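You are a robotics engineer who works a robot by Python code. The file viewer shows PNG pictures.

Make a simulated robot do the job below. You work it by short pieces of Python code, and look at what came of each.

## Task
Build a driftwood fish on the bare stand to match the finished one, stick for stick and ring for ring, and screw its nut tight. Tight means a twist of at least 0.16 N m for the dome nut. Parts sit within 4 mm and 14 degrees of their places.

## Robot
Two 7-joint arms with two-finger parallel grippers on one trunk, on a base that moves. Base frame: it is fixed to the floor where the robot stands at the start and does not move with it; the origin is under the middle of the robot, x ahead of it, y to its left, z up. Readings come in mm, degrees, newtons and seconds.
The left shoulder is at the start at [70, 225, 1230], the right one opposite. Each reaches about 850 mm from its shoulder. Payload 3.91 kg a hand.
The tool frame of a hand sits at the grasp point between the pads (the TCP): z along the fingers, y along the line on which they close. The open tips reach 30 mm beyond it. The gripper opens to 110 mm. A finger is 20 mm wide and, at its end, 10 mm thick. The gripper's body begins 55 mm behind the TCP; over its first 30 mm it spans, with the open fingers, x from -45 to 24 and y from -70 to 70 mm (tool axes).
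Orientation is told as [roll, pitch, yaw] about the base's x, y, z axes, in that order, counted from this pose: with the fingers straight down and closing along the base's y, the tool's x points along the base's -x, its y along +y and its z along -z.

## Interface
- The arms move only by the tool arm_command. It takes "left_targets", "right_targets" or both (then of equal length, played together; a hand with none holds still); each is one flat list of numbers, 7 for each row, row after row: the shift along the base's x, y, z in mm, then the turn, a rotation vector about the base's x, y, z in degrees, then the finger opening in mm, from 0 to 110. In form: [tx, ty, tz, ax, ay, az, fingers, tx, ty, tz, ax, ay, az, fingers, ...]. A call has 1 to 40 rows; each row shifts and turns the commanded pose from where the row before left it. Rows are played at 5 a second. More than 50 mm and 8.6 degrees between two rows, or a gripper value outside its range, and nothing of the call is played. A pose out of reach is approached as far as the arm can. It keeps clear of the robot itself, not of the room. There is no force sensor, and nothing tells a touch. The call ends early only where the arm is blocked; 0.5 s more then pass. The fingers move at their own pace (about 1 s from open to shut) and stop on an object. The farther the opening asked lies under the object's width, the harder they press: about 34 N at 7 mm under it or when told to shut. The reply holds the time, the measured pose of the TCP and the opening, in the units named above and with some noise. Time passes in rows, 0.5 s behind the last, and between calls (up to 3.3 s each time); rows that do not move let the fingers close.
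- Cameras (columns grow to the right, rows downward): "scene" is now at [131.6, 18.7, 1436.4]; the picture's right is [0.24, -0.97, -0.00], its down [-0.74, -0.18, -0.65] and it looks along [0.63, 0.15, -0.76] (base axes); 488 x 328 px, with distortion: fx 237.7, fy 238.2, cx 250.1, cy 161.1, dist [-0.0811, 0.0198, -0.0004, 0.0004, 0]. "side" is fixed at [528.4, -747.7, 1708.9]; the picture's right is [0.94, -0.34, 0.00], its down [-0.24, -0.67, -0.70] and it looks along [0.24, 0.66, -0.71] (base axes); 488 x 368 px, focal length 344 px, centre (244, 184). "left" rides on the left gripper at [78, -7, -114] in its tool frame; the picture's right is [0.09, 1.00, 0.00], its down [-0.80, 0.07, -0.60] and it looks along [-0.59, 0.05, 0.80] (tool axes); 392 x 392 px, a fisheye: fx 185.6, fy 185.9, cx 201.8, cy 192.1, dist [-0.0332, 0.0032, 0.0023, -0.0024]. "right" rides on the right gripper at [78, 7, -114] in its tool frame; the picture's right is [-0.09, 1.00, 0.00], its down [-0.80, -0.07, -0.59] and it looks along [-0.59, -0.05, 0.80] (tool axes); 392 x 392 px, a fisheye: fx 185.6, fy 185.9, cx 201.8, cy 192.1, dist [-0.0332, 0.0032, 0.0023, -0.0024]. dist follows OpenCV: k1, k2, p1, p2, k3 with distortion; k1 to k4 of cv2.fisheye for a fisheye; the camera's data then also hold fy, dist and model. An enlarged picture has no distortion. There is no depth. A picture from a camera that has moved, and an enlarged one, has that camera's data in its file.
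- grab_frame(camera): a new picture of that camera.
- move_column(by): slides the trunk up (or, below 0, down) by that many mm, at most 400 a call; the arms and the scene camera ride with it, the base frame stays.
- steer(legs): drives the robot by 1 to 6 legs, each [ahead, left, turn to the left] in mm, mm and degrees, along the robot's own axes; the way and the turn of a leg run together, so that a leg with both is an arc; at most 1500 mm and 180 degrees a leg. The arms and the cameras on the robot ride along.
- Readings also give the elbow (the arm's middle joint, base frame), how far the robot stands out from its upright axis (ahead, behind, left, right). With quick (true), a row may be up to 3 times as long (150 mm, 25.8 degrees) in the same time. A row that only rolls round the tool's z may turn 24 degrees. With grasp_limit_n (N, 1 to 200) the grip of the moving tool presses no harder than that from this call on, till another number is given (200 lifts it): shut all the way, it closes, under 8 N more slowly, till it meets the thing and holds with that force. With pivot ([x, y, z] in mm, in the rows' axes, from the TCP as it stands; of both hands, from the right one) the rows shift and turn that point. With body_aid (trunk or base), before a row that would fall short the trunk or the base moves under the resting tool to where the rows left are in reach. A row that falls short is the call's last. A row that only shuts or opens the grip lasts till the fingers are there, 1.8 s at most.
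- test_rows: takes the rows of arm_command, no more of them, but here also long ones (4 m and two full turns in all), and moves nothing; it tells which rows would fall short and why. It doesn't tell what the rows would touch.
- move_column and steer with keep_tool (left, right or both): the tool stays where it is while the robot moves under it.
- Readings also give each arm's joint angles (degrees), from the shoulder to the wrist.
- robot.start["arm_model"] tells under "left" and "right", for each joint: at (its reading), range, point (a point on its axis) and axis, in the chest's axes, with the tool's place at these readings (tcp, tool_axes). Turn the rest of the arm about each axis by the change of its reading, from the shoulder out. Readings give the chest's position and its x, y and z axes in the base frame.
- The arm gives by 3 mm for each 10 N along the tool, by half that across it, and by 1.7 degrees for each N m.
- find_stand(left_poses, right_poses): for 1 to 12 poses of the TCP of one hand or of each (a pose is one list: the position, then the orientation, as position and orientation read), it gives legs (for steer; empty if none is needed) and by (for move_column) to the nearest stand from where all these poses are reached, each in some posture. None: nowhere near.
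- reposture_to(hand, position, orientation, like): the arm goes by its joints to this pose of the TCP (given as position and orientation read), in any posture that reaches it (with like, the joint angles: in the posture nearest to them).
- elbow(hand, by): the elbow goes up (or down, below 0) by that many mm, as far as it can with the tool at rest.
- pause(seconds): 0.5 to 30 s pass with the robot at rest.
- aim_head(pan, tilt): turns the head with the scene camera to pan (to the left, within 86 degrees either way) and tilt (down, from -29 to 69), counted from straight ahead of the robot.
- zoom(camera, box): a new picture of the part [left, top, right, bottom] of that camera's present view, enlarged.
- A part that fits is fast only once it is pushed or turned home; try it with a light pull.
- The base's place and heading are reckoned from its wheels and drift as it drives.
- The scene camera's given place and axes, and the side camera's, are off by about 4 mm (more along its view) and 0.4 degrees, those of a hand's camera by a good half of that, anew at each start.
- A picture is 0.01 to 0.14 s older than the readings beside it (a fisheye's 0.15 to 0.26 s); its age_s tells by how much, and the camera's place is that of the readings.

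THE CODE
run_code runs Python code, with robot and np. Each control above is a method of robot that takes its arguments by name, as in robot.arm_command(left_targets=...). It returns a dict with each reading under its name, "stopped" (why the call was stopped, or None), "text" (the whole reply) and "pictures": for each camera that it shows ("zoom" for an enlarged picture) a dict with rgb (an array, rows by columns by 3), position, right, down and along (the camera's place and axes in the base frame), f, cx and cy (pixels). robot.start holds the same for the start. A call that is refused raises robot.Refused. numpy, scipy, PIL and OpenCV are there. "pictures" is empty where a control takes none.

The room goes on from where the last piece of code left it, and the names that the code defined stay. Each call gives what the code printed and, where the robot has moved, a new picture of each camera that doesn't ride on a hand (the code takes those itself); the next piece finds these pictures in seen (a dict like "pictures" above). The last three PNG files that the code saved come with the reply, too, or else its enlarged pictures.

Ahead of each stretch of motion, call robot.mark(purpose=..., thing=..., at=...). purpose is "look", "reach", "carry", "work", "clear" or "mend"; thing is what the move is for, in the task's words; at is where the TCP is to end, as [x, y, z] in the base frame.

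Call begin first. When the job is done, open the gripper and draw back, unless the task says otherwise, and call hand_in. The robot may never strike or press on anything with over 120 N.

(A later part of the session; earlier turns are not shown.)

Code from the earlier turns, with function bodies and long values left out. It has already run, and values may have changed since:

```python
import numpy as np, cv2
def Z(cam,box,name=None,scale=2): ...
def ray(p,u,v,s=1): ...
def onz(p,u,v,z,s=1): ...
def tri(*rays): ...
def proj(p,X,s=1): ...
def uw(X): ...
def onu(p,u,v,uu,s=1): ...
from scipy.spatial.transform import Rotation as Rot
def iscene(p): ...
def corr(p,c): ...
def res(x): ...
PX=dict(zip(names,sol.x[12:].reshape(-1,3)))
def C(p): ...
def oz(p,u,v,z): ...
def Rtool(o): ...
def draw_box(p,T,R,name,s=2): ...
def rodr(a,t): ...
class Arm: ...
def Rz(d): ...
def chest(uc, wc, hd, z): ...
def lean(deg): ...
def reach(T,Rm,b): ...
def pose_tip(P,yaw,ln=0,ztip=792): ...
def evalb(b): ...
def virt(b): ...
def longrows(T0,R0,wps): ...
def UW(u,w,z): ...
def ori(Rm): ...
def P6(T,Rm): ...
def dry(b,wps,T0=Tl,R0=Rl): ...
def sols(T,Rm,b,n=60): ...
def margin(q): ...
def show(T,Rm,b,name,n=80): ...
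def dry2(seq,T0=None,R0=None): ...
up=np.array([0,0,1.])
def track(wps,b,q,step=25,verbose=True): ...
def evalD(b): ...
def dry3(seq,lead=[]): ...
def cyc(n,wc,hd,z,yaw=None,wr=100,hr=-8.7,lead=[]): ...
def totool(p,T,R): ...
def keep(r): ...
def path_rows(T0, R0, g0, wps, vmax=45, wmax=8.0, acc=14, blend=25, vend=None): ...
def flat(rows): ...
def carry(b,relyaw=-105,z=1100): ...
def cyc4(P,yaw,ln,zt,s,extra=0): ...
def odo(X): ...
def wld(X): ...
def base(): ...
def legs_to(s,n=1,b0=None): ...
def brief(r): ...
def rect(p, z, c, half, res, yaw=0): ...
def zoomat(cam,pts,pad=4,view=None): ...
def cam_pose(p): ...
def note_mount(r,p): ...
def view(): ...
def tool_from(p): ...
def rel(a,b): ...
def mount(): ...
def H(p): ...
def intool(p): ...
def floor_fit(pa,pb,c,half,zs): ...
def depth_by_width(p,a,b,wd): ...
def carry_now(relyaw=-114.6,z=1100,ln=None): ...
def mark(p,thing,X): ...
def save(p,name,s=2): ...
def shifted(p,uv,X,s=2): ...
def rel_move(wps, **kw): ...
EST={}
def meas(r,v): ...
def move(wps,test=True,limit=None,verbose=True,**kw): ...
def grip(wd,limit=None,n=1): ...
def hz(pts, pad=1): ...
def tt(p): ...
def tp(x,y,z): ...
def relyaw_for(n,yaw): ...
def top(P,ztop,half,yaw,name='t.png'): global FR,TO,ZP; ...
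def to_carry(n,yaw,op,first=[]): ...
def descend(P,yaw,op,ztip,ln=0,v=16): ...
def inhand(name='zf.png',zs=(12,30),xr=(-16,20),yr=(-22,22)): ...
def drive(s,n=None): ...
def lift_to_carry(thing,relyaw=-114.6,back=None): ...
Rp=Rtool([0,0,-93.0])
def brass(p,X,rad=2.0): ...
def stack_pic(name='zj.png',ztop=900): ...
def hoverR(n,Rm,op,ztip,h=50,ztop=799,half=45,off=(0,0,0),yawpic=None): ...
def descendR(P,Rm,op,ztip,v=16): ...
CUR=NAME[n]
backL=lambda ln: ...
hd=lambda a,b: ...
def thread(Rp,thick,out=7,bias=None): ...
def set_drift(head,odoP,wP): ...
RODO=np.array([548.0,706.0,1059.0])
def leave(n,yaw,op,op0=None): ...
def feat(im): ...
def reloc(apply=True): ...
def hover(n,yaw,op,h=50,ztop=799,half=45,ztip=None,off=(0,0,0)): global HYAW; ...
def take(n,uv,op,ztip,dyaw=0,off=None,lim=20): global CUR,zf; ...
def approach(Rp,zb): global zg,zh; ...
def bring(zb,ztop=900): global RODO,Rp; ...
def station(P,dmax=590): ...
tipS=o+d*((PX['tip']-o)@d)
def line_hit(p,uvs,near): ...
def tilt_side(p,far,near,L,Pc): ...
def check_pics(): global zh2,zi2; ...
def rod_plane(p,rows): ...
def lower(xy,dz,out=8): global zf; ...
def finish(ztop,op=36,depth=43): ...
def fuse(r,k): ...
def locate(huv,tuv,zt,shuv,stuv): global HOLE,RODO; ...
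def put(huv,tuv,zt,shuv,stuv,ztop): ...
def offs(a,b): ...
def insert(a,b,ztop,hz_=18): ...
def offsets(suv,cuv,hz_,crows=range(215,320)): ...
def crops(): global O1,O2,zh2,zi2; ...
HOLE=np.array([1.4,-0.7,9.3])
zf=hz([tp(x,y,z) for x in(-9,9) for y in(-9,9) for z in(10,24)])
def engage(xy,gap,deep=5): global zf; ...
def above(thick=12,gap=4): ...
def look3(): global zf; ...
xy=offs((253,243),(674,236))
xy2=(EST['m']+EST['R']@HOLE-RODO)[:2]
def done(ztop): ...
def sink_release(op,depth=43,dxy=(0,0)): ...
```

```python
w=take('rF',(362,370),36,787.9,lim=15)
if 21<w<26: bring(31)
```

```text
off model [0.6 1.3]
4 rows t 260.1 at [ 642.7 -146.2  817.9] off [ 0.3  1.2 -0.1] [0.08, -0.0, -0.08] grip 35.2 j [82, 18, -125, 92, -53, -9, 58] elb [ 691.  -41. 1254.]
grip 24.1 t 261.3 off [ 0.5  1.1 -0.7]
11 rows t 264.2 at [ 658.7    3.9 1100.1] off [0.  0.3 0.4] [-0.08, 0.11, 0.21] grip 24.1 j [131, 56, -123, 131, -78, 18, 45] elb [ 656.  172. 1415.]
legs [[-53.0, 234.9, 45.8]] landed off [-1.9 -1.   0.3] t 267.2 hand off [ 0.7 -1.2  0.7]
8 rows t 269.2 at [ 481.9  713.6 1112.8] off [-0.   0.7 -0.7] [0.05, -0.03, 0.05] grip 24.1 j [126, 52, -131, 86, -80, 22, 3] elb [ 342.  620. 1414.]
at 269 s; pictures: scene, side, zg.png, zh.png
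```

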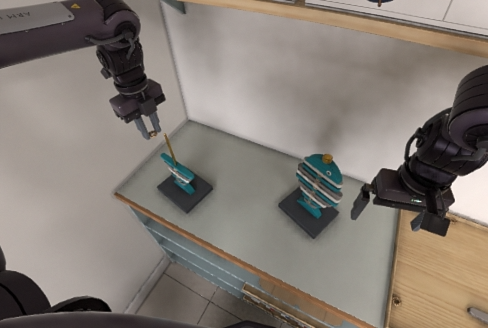

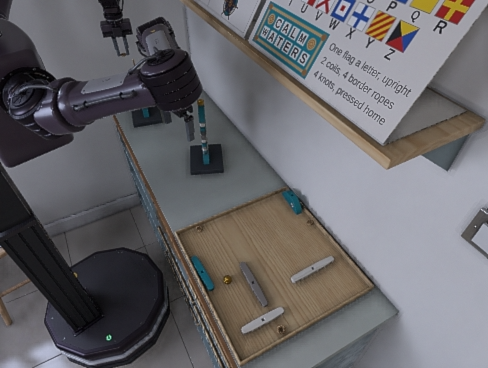

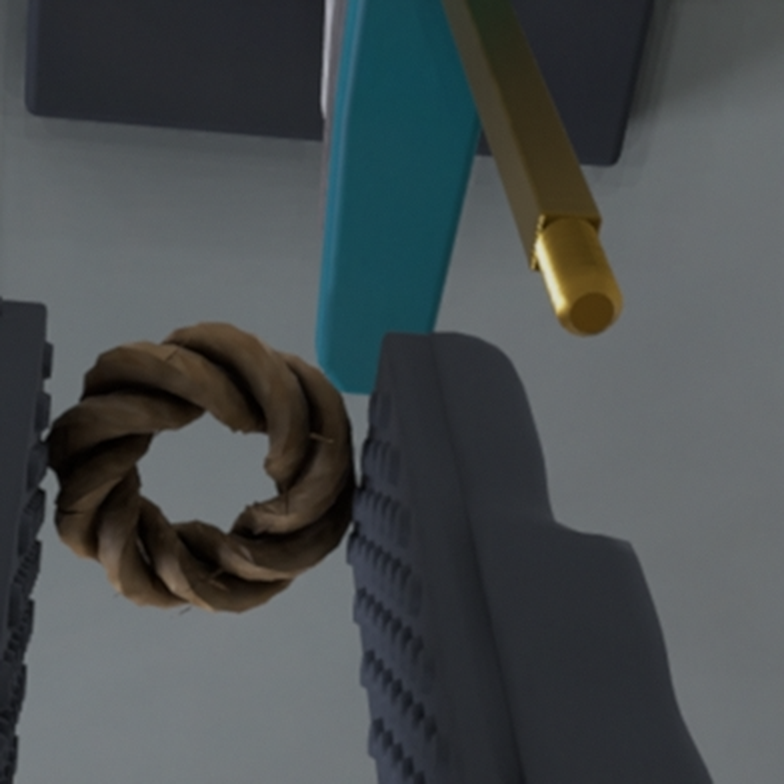

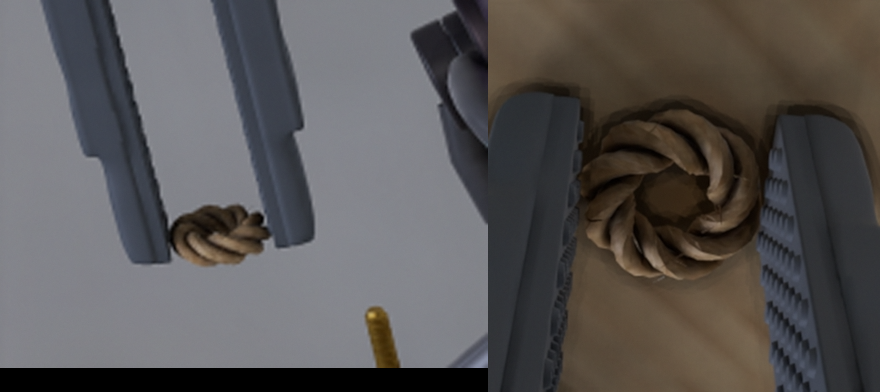

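```python
BIAS=np.array([0,0.3,0])
put((204,469),(592,313),27,(219,235),(376,312),940)
leave('wL',-169.8,38)
hover('wL',-169.8,38,half=82,ztop=798.5)
```

```text
first z 1058.3
hole [-1.6 -0.1 26.9] tip [ 516.   715.7 1058.4] [0.36, 0.36] moved [1.2 2.4 0.4]
7 rows t 271.1 at [ 516.3  717.3 1076.2] off [ 0.9 -1.  -0.2] [-0.15, 0.03, 0.0] grip 23.3 j [118, 46, -130, 78, -76, 23, 3] elb [ 377.  609. 1395.]
brass 0.8929845422116528
sank 60.9 of 60.8
grip 36.3 t 273.7 off [0.6 1.7 0.3]
DR [ -9.2 -16.9   3.2]
11 rows t 276.2 at [ 410.7  511.2 1099.7] off [ 0.7 -1.9 -0.9] [0.29, -0.06, 0.16] grip 38.4 j [131, 57, -122, 131, -79, 18, 18] elb [ 310.  630. 1407.]
legs [[0.6, -225.4, -24.65], [94.6, -204.6, -24.65]] landed off [ 3.2 -2.3 -0.2] t 279.9 hand off [-3.1 -1.6 -0.5]
reloc shift [-3.2  5.5  0. ] turn 0.8 score 0.88
DR [-14.8 -22.8   4. ]
11 rows t 282.5 at [ 915.3 -258.9  868.4] off [ 0.4  1.5 -1.4] [-0.02, 0.01, -0.21] grip 38.4 j [89, 32, -125, 64, -57, 14, -16] elb [ 711. -226. 1279.]
mm per px 0.22777777777777777
at 282 s; pictures: scene, side, zj.png, t.png
```

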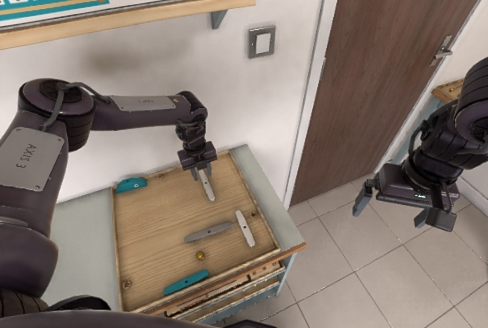

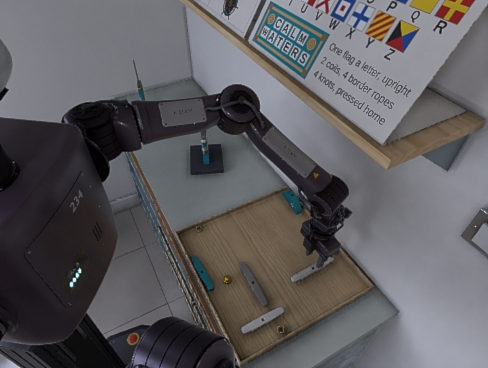

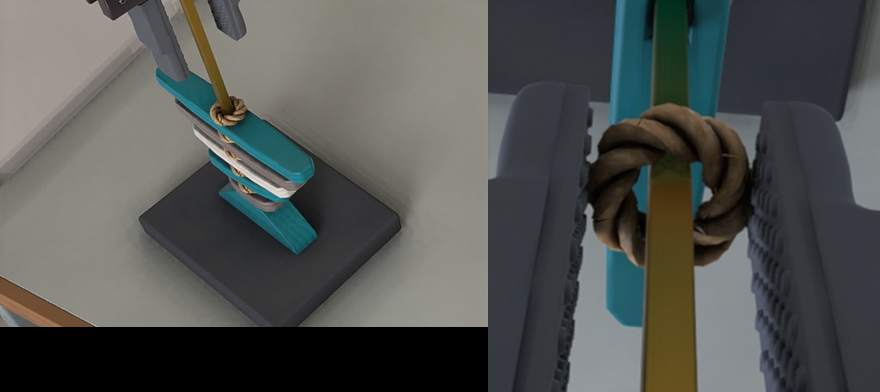

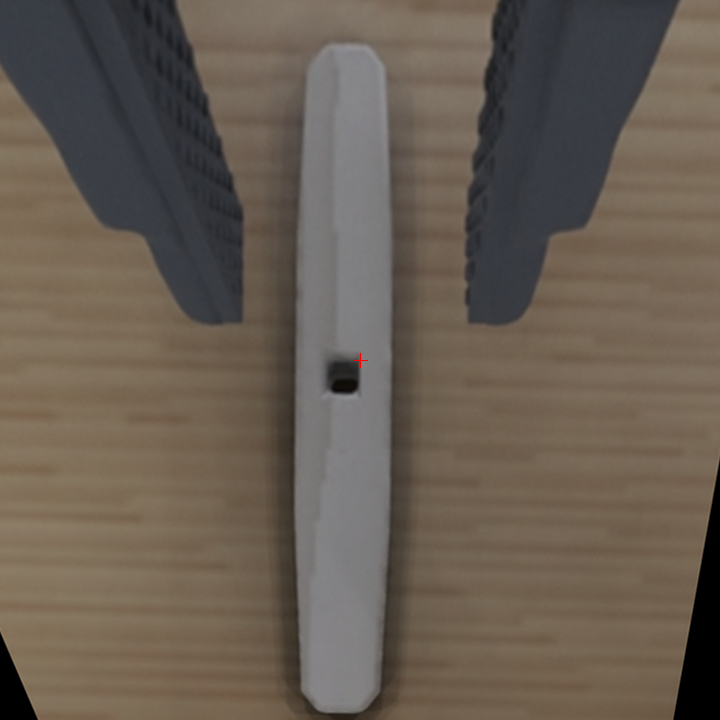

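```python
w=take('wL',(343,377),38,788.5,dyaw=-0.6)
if 20<w<24: bring(32)
```

```text
off model [ 4.7 -2.8]
4 rows t 283.7 at [ 919.9 -263.   818.1] off [ 0.7 -1.3 -1.4] [-0.06, -0.01, 0.29] grip 38.4 j [82, 27, -125, 54, -53, 15, -18] elb [ 700. -248. 1244.]
grip 21.5 t 285.0 off [-0.2  0.4 -1.1]
12 rows t 287.8 at [ 704.  -233.3 1100.2] off [-1.6 -0.   0.8] [0.13, 0.08, -0.02] grip 21.5 j [133, 57, -123, 130, -79, 19, 44] elb [ 669.  -77. 1409.]
legs [[-98.6, 205.0, 24.95], [-2.9, 227.5, 24.95]] landed off [-2.6  4.9  0.6] t 291.4 hand off [-1.3  5.9  0.7]
8 rows t 293.4 at [ 467.4  716.5 1114.2] off [ 0.5 -0.1  0.6] [0.06, -0.16, -0.07] grip 21.5 j [130, 49, -136, 88, -78, 25, 5] elb [ 339.  623. 1417.]
at 293 s; pictures: scene, side, zg.png, zh.png
```

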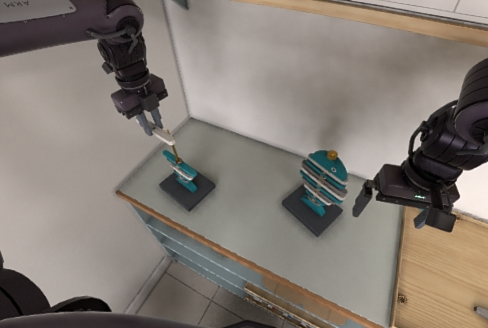

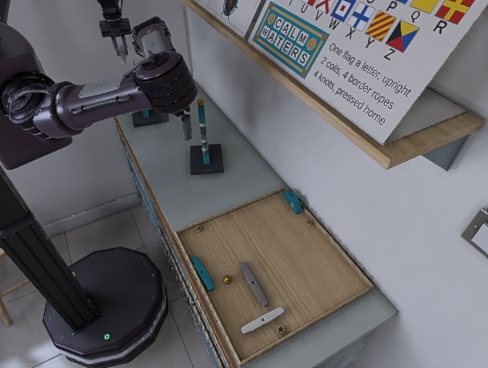

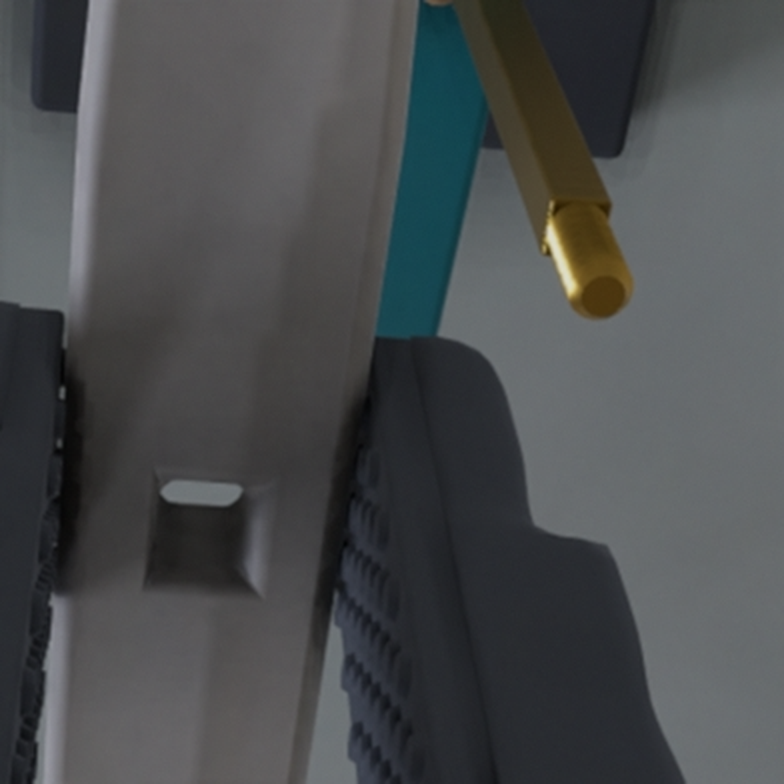

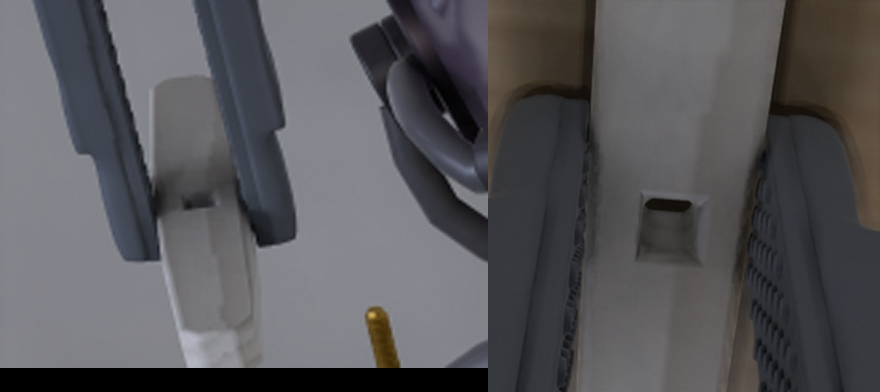

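```python
BIAS=np.array([0.5,0,0])
locate((200,533),(603,297),20.2,(199,200),(376,312))
above()
```

```text
first z 1055.7
hole [-2.2 -0.3 18.9] tip [ 503.6  720.  1057.1] [0.24, 0.24] moved [ 3.4  2.9 -0.9]
5 rows t 295.4 at [ 504.4  722.1 1091.7] off [ 0.3 -0.1 -0.8] [-0.01, -0.12, -0.07] grip 21.5 j [124, 42, -136, 80, -73, 28, 6] elb [ 377.  607. 1412.]
at 295 s; pictures: scene, side, zh.png
```

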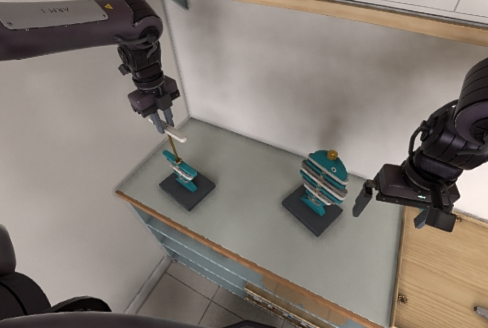

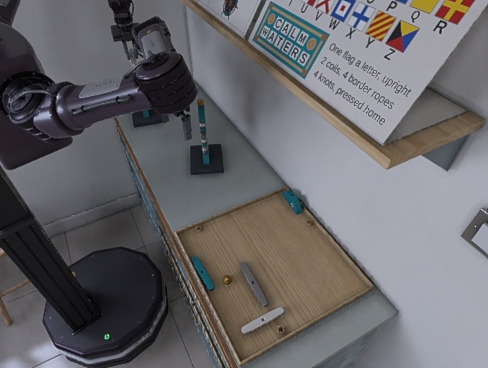

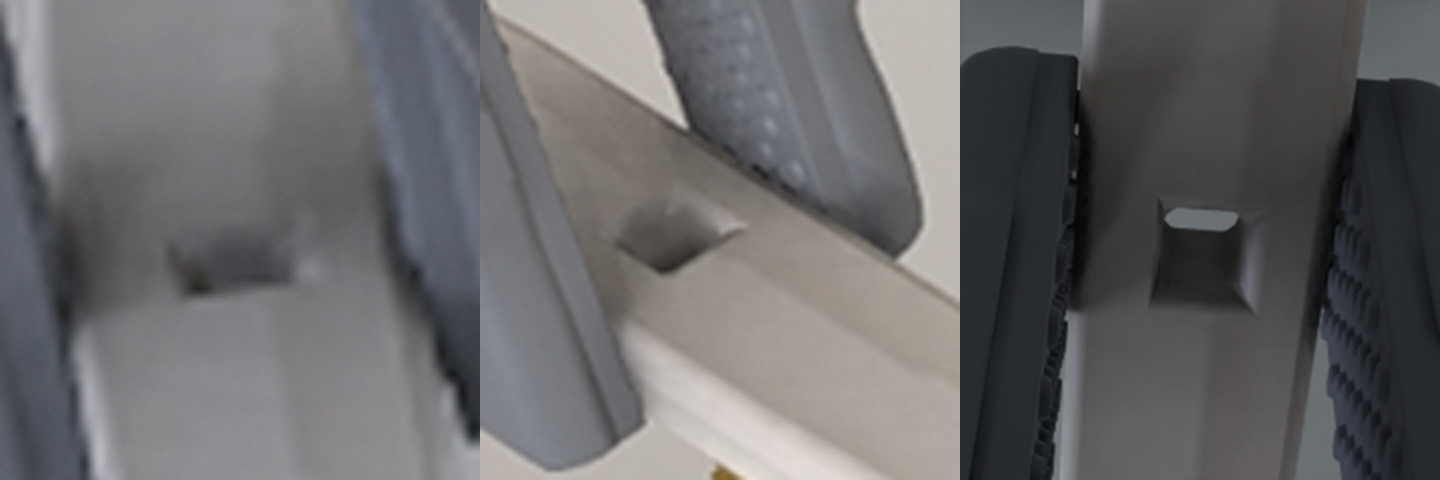

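```python
def check_engage(a,b,gap=4):
    xy=offs(a,b); xy2=(EST['m']+EST['R']@HOLE-RODO)[:2]; print('by readings',xy2)
    if abs(xy-xy2)[0]>1.5 or abs(xy-xy2)[1]>2.6: print('disagree'); return False
    c=np.array([0.75*xy[0]+0.25*xy2[0],0.55*xy[1]+0.45*xy2[1]])
    return engage(0.8*c,gap)
ok=check_engage((236,259),(672,235))
```

```text
laterals -0.21 -0.12 hole - rod [0.2 0.2] height over tip 13.9 expected 14.3
by readings [ 0.8 -0.1]
3 rows t 296.2 at [ 504.2  722.1 1082.7] off [ 0.2  0.1 -0.1] [-0.02, -0.1, -0.04] grip 21.5 j [123, 43, -136, 80, -72, 27, 6] elb [ 379.  606. 1407.]
went down 8.5 of 9
at 296 s; pictures: scene, side, zf.png
```

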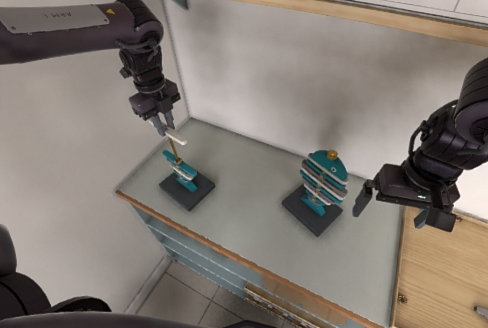

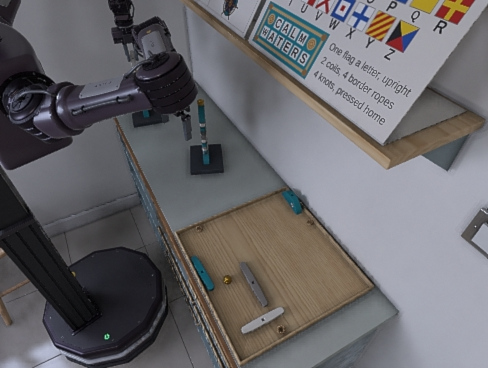

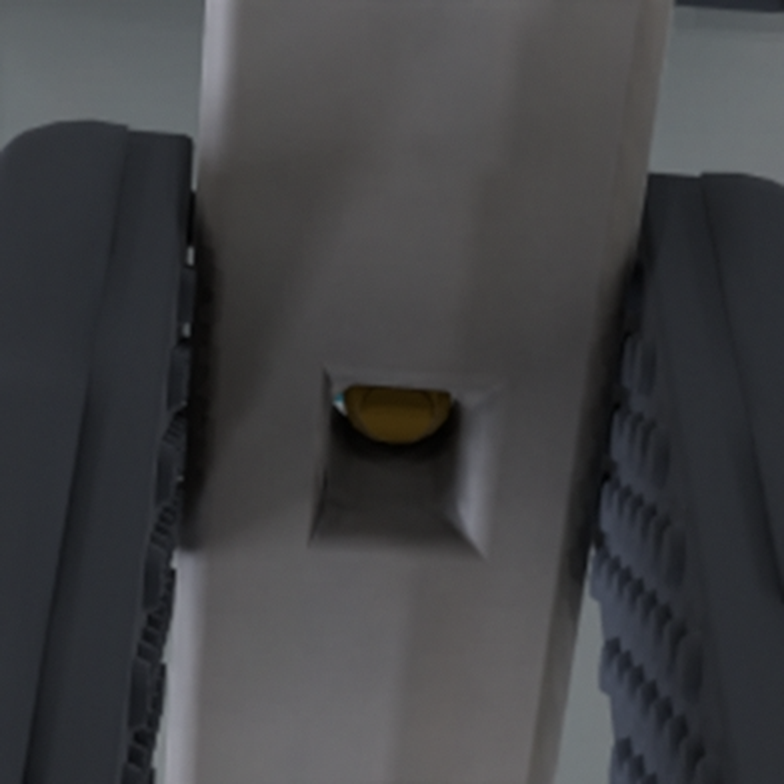

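```python
done(950)
leave('rE',-81.3,36)
hover('rE',-81.3,36,ztop=790.6,half=42)
```

```text
sank 68.8 of 68.6
grip 36.7 t 298.7 off [-1.7 -0.2  1. ]
DR [-11.  -19.9   4. ]
11 rows t 301.4 at [ 397.2  521.  1100.5] off [ 2.3 -1.3  1.5] [-0.01, 0.41, -0.09] grip 36.7 j [134, 54, -126, 130, -76, 20, 90] elb [ 306.  631. 1421.]
legs [[23.5, -225.5, -33.6]] landed off [-1.2 -0.1  0.4] t 303.9 hand off [ 1.3 -2.3  0.9]
reloc shift [ 2.2 -0.5  0. ] turn 0.2 score 0.73
DR [ -9.4 -23.3   4.2]
9 rows t 306.6 at [619.  -14.  869.1] off [-0.3 -0.6  1.1] [0.03, 0.12, 0.14] grip 36.7 j [92, 23, -126, 106, -56, -7, 100] elb [ 661.  102. 1299.]
mm per px 0.11666666666666667
at 307 s; pictures: scene, side, zj.png, t.png
```

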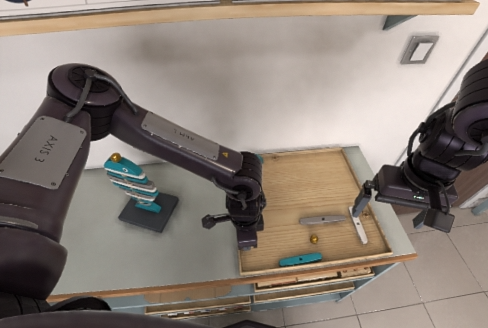

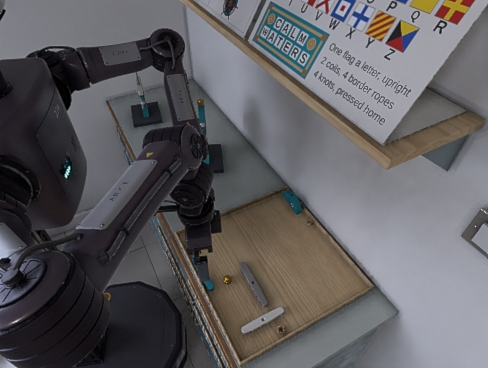

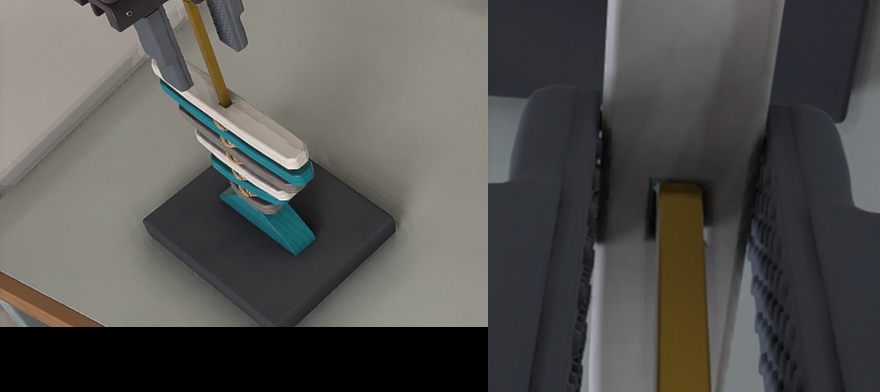

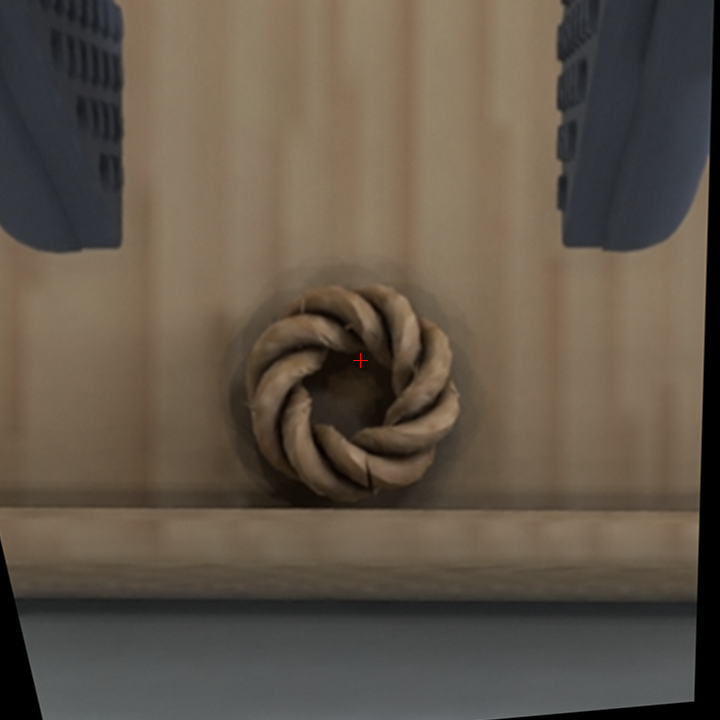

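```python
w=take('rE',(352,393),36,787.8,lim=15)
if 21<w<26: bring(31)
```

```text
off model [0.1 4. ]
4 rows t 307.9 at [619.   -9.8 817.7] off [-0.8 -0.3 -0.3] [0.03, 0.08, 0.09] grip 36.7 j [83, 23, -125, 99, -53, -12, 94] elb [ 656.  100. 1252.]
grip 24.2 t 309.2 off [-0.6  0.2 -0.4]
10 rows t 311.8 at [ 618.1  120.4 1100.3] off [2.5 1.5 1. ] [-0.03, 0.15, -0.21] grip 24.1 j [133, 56, -124, 130, -78, 19, 45] elb [ 571.  275. 1413.]
legs [[-15.7, 219.3, 32.8]] landed off [-0.6 -0.3 -0.5] t 314.2 hand off [-1.5  2.8  0.1]
8 rows t 316.9 at [ 470.4  716.6 1113.1] off [ 0.8 -1.8  0.2] [0.1, -0.12, -0.13] grip 23.2 j [130, 52, -134, 88, -80, 23, 4] elb [ 339.  624. 1413.]
at 317 s; pictures: scene, side, zg.png, zh.png
```

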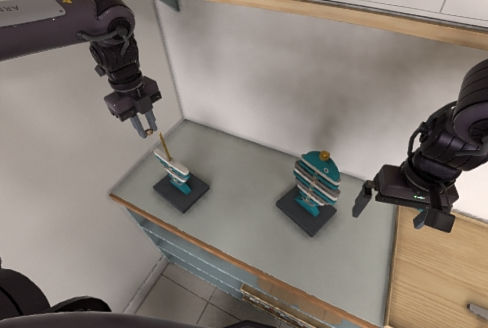

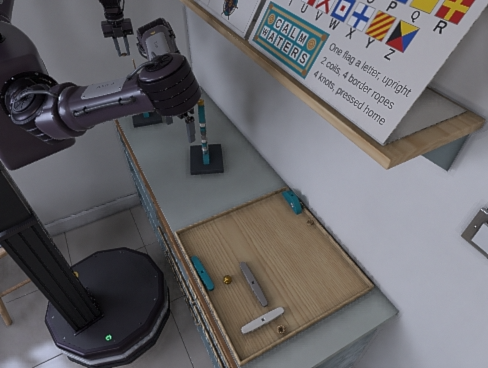

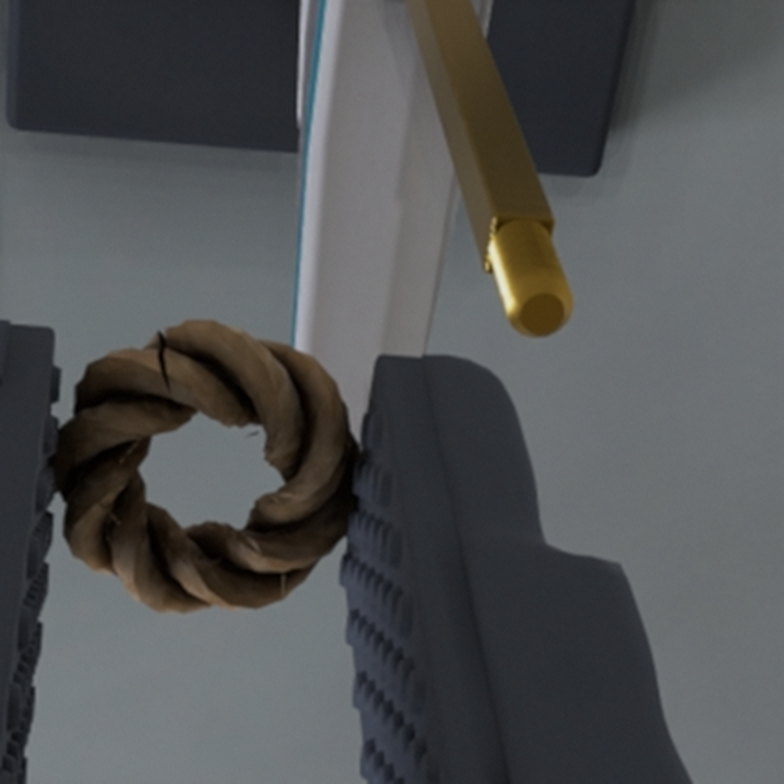

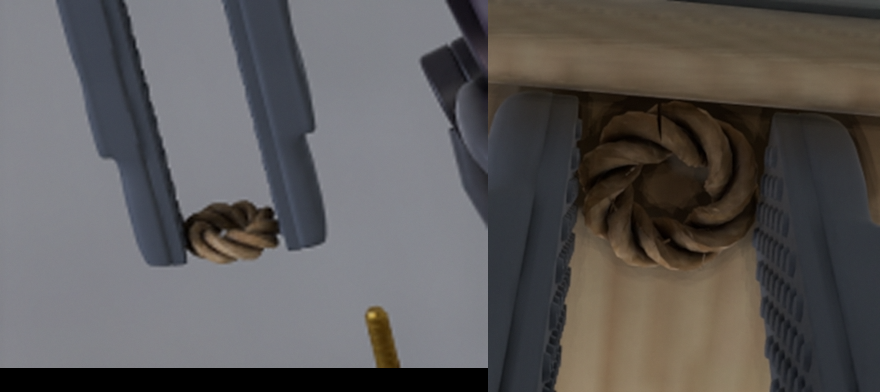

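```python
BIAS=np.array([0.2,0,0])
put((208,468),(543,314),27,(232,231),(376,312),960)
leave('gL',-84.7,38)
hover('gL',-84.7,38,half=82,ztop=798.5)
```

```text
first z 1057.9
hole [ 0.4  0.1 27. ] tip [ 500.8  720.5 1057.8] [0.28, 0.28] moved [-2.2  2.2 -0.2]
7 rows t 318.9 at [ 501.4  719.3 1077. ] off [ 1.5 -2.6  3.7] [0.28, -0.24, 0.23] grip 23.2 j [122, 47, -133, 82, -75, 23, 6] elb [ 369.  614. 1400.]
brass 0.0
Traceback (most recent call last):
  File "code92", line 3, in <module>
    put((208,468),(543,314),27,(232,231),(376,312),960)
    ~~~^^^^^^^^^^^^^^^^^^^^^^^^^^^^^^^^^^^^^^^^^^^^^^^^
  File "code68", line 13, in put
    if f<0.5: raise RuntimeError('tip not seen')
              ^^^^^^^^^^^^^^^^^^^^^^^^^^^^^^^^^^
RuntimeError: tip not seen
at 319 s; pictures: scene, side, zf.png
```

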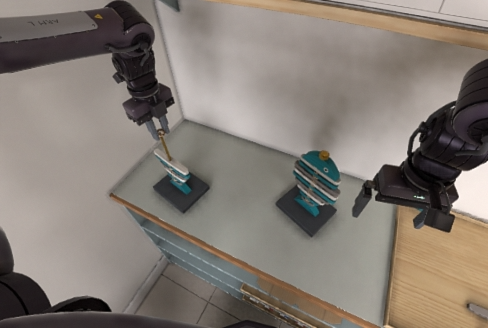

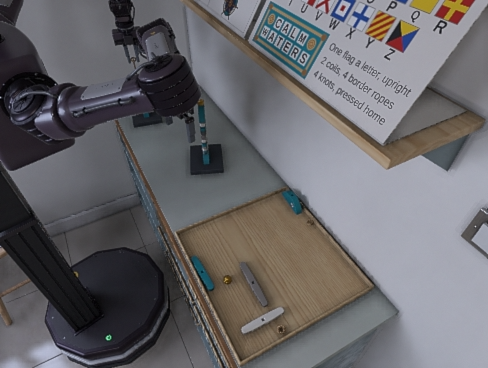

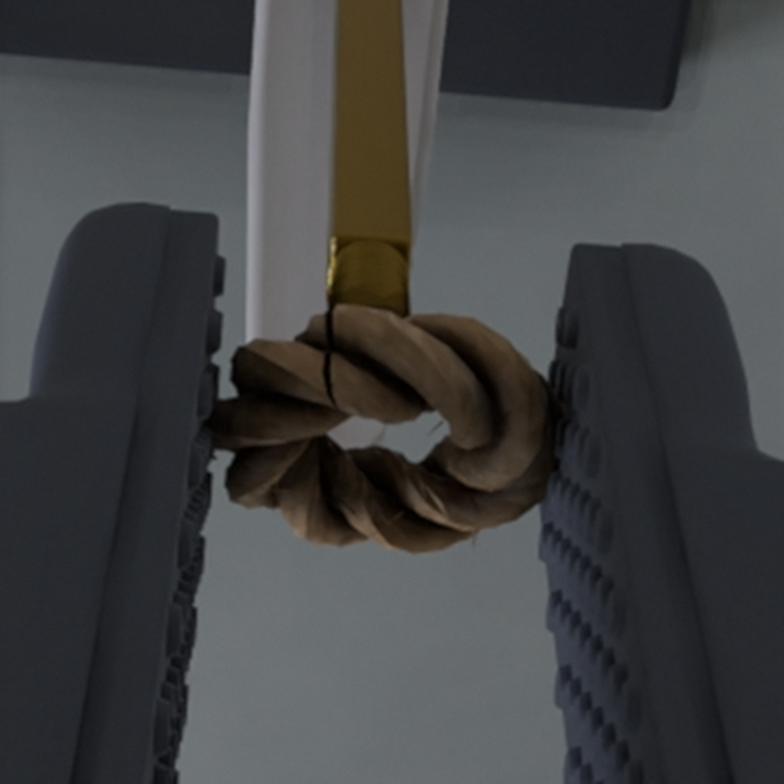

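```python
print(EST['m'])
zf_=hz([tp(x,y,z) for x in(-16,20) for y in(-22,22) for z in(0,30)])
zh2=zoomat('side',[PX['tip']+[dx,0,dz] for dx in(-40,40) for dz in(-28,50)],pad=1); save(zh2,'zh.png',2)
zi2=zoomat('scene',[RODO+[dx,dy,dz] for dx in(-22,22) for dy in(-35,35) for dz in(-50,35)],pad=1); save(zi2,'zi.png',2)
print('tip in side',proj(C(zh2),tipS,2))
```

```text
[ 502.5  717.5 1079.5]
tip in side [543.2 560.2]
at 319 s; pictures: zh.png, zi.png
```

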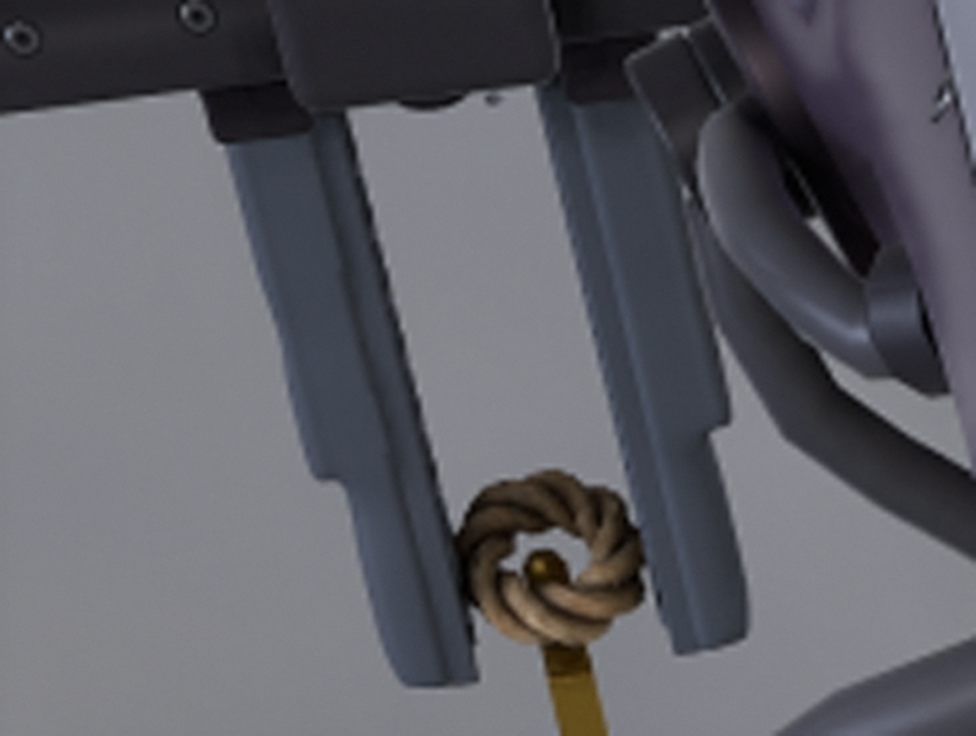

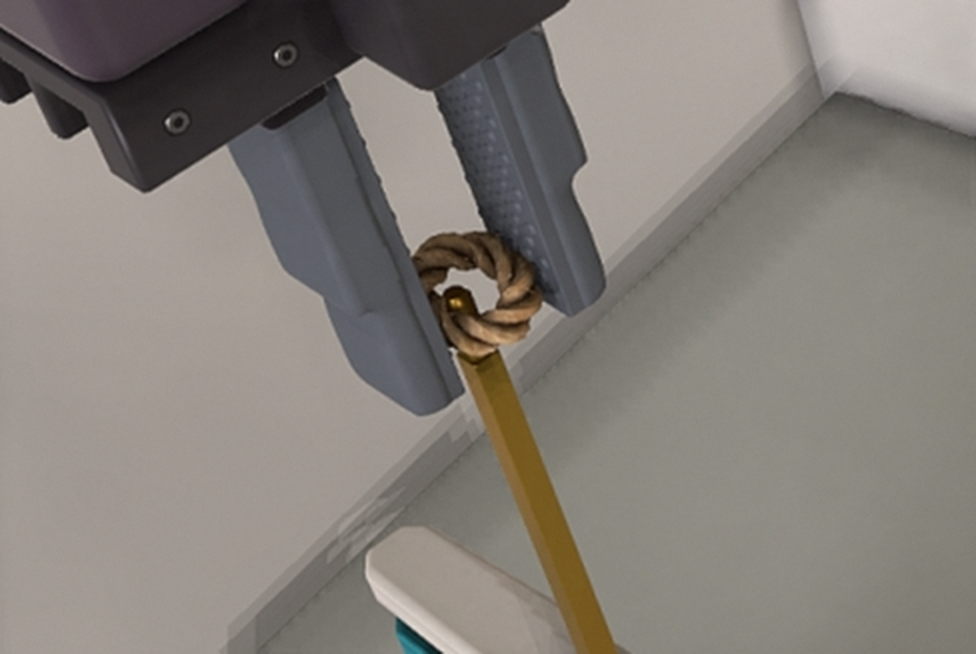

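```python
mark('mend',CUR,RODO+[0,0,30])
HOLE=onz(tt(zf),386,430,18.7,2); print(HOLE,(EST['m']+Rp@HOLE-RODO))
EST['T']=np.array([501.0,720.1,1075.9]); EST['R']=Rp.copy()
R2=Rot.from_rotvec(Rp[:,1]*np.radians(-20)).as_matrix()@Rp
Tg=RODO+[0,1.2,11]-R2@HOLE
move([(EST['T']+11*up,Rp,0,8),(Tg,R2,0,12)],blend=3)
print('by readings',EST['m']+EST['R']@HOLE-RODO)
zh2=zoomat('side',[PX['tip']+[dx,0,dz] for dx in(-40,40) for dz in(-28,50)],pad=1); save(zh2,'zh.png',2)
zi2=zoomat('scene',[RODO+[dx,dy,dz] for dx in(-22,22) for dy in(-35,35) for dz in(-50,35)],pad=1); save(zi2,'zi.png',2)
zf=inhand(zs=(5,30))
```

```text
[-0.3  1.3 18.7] [ 3.  -3.3  3. ]
12 rows t 322.5 at [ 499.4  728.2 1086.2] off [ 0.1 -0.6 -0.5] [0.08, 0.35, 0.19] grip 23.2 j [116, 43, -135, 61, -80, 49, -12] elb [ 400.  601. 1387.]
by readings [ 0.1  0.6 10.5]
at 323 s; pictures: scene, side, zh.png, zi.png, zf.png
```

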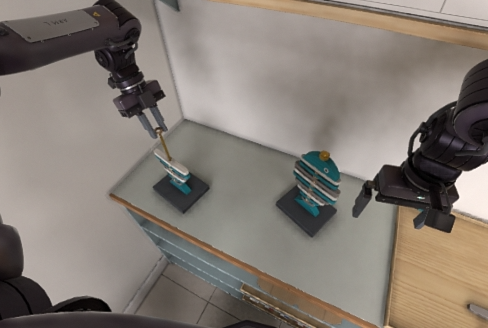

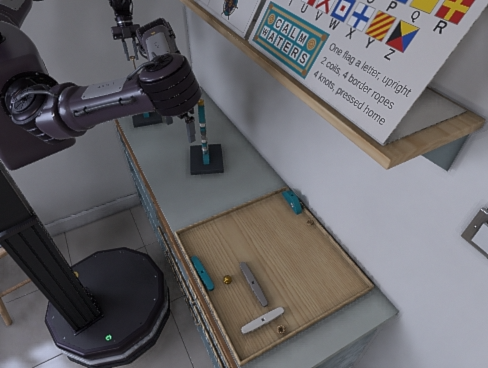

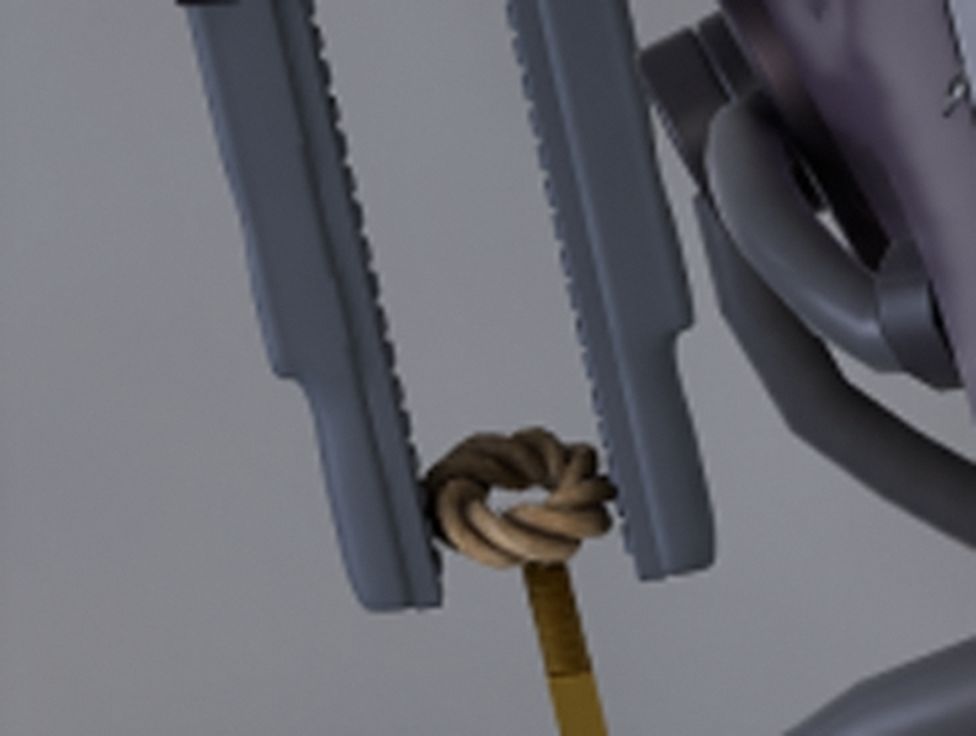

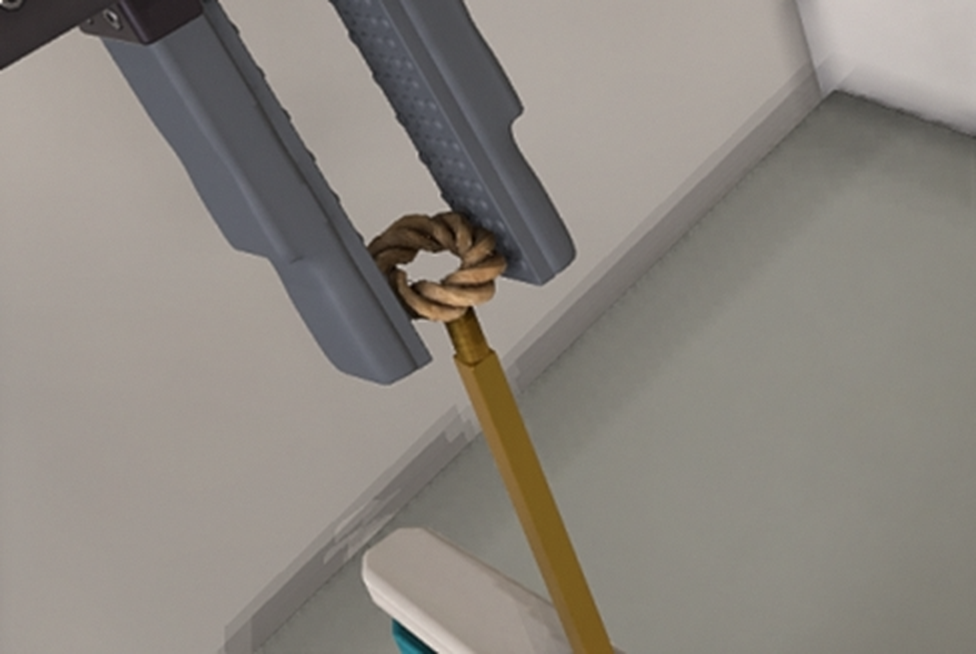

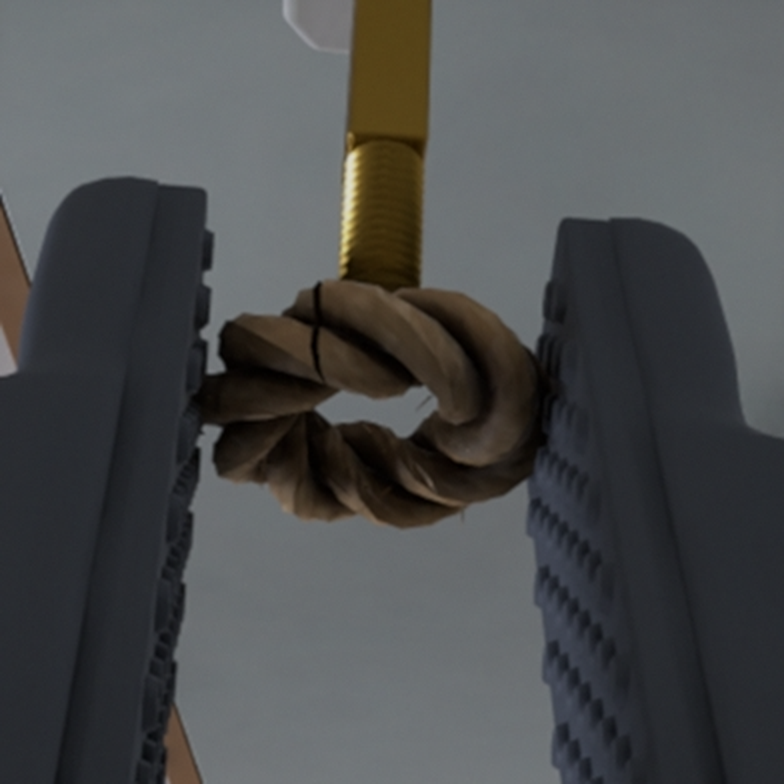

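```python
xy=offsets((519,498),(433,266),10.5,crows=range(200,255))  if False else None
try: xy=offsets((519,498),(433,266),10.5,crows=range(190,256))
except Exception as e: print(e)
HOLE=onz(tt(zf),368,404,18.7,2); Ph=zf['T']+zf['R']@HOLE
q,e=shifted(C(zh2),(519,498),Ph,2)
# the shoulder's near edge (toward the hand camera) in the hand picture, its far edge in the side picture
Xs,rs=tri(ray(q,569,666,2),ray(zf,387,162,2)); print(HOLE,'ring - shoulder',Ph-Xs,rs)
o,d=ray(q,543,560,2)
for dy in(-3,0,3):
    Xt=o+d*(Ph[1]+dy-o[1])/d[1]; print(dy,Xt-Ph,proj(zf,Xt+[0,3,-15.3],2))
```

```text
laterals 1.16 1.07 hole - rod [-1.2  0. ] height over tip 8.5 expected 10.5
[ 0.2 -0.4 18.7] ring - shoulder [-1.  -0.1 23.3] [0.28, 0.28]
-3 [ 1.1 -3.  -7.3] [391.9 170.1]
0 [ 1.1 -0.  -8.6] [398.1 127.3]
3 [  1.2   3.  -10. ] [404.4  83.6]
at 323 s; pictures: none, as the robot has not moved
```

```python
mark('carry',CUR,RODO+[0,0,-40])
f=lower(np.array([-0.9,0.2]),17.5,out=9)
print(EST['m'])
```

```text
3 rows t 323.6 at [ 500.3  727.8 1068.6] off [ 0.1 -0.6 -0.2] [0.1, 0.17, 0.15] grip 23.2 j [114, 43, -134, 62, -78, 47, -11] elb [ 403.  602. 1375.]
brass 0.7074910820451843
[ 500.4  727.4 1068.5]
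at 324 s; pictures: scene, side, zf.png
```

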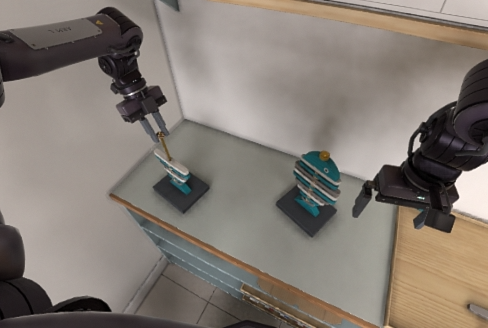

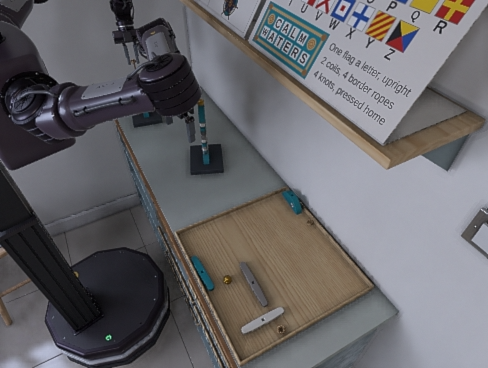

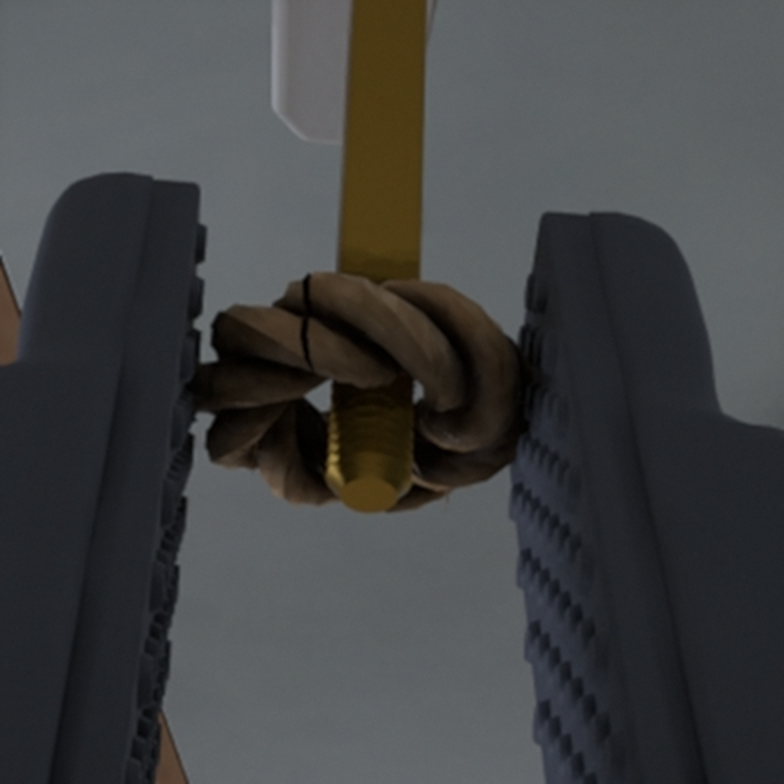

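```python
RODO[:2]=(EST['T']+EST['R']@HOLE)[:2]+[0.7,0]
finish(960,depth=38)
leave('gL',-84.7,38)
hover('gL',-84.7,38,half=82,ztop=798.5)
```

```text
sank 48.9 of 48.8
grip 36.0 t 326.1 off [-1.3  0.1 -0. ]
DR [-11.7 -20.1   4.2]
13 rows t 329.4 at [ 408.   513.  1099.7] off [-0.5  0.  -1. ] [0.02, -0.23, -0.12] grip 38.5 j [132, 56, -123, 131, -78, 19, 103] elb [ 318.  624. 1408.]
legs [[53.6, -237.4, -48.5]] landed off [ 2.   3.7 -0. ] t 332.5 hand off [-1.5 -1.1 -0.3]
reloc shift [1.9 0.4 0. ] turn 0.2 score 0.7
DR [-10.3 -22.5   4.4]
11 rows t 335.7 at [ 733.  -249.7  868.8] off [0.1 0.6 0. ] [0.15, 0.01, 0.19] grip 38.5 j [90, 3, -126, 67, -56, 13, 100] elb [ 652. -139. 1287.]
mm per px 0.22777777777777777
at 336 s; pictures: scene, side, zj.png, t.png
```

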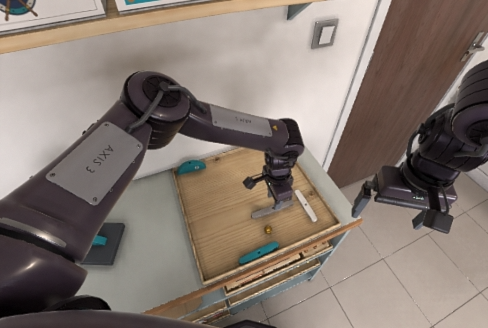

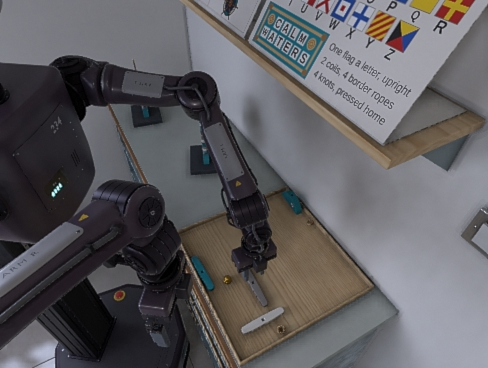

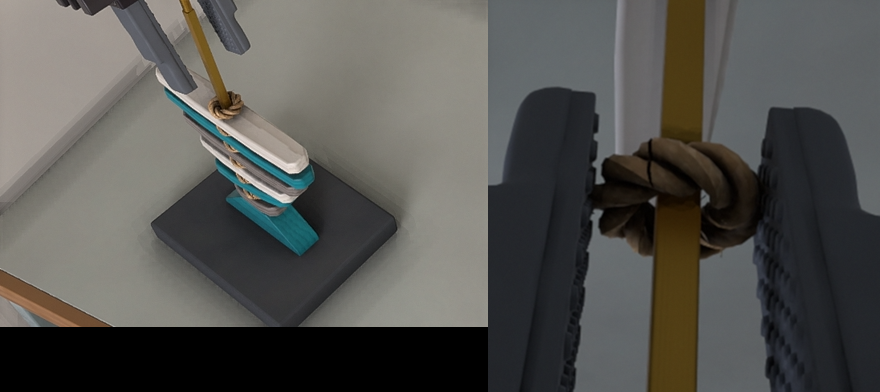

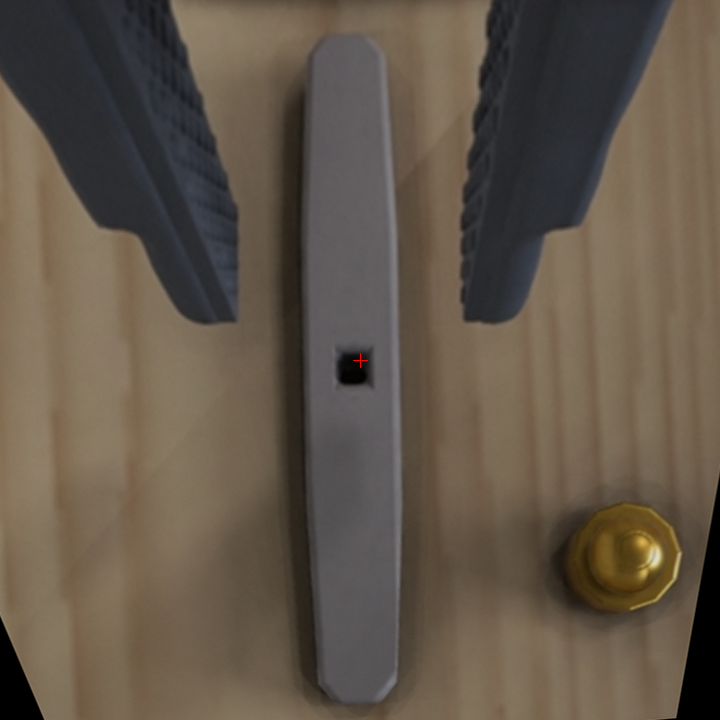

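```python
w=take('gL',(353,367),38,788.2,dyaw=1.1)
if 20<w<24: bring(32)
```

```text
off model [1.3 1.8]
4 rows t 337.2 at [ 734.2 -248.1  818.3] off [0.  0.2 0.4] [0.05, 0.08, -0.11] grip 38.5 j [82, 2, -125, 58, -55, 10, 96] elb [ 642. -146. 1243.]
grip 21.7 t 338.4 off [-0.7 -0.   0.1]
12 rows t 342.0 at [ 658.   -13.  1099.4] off [ 0.1 -0.4 -2.1] [-0.19, 0.16, 0.28] grip 0.0 j [135, 55, -127, 131, -75, 20, 46] elb [ 664.  143. 1420.]
legs [[-55.4, 236.2, 49.2]] landed off [ 0.3  2.7 -0.8] t 344.7 hand off [ 2.2 -4.  -0.2]
8 rows t 347.5 at [ 467.2  719.9 1113.4] off [ 1.3 -0.5 -1.8] [0.07, 0.18, 0.02] grip 0.0 j [132, 52, -138, 88, -78, 24, 5] elb [ 341.  620. 1418.]
at 347 s; pictures: scene, side, zg.png, zh.png
```

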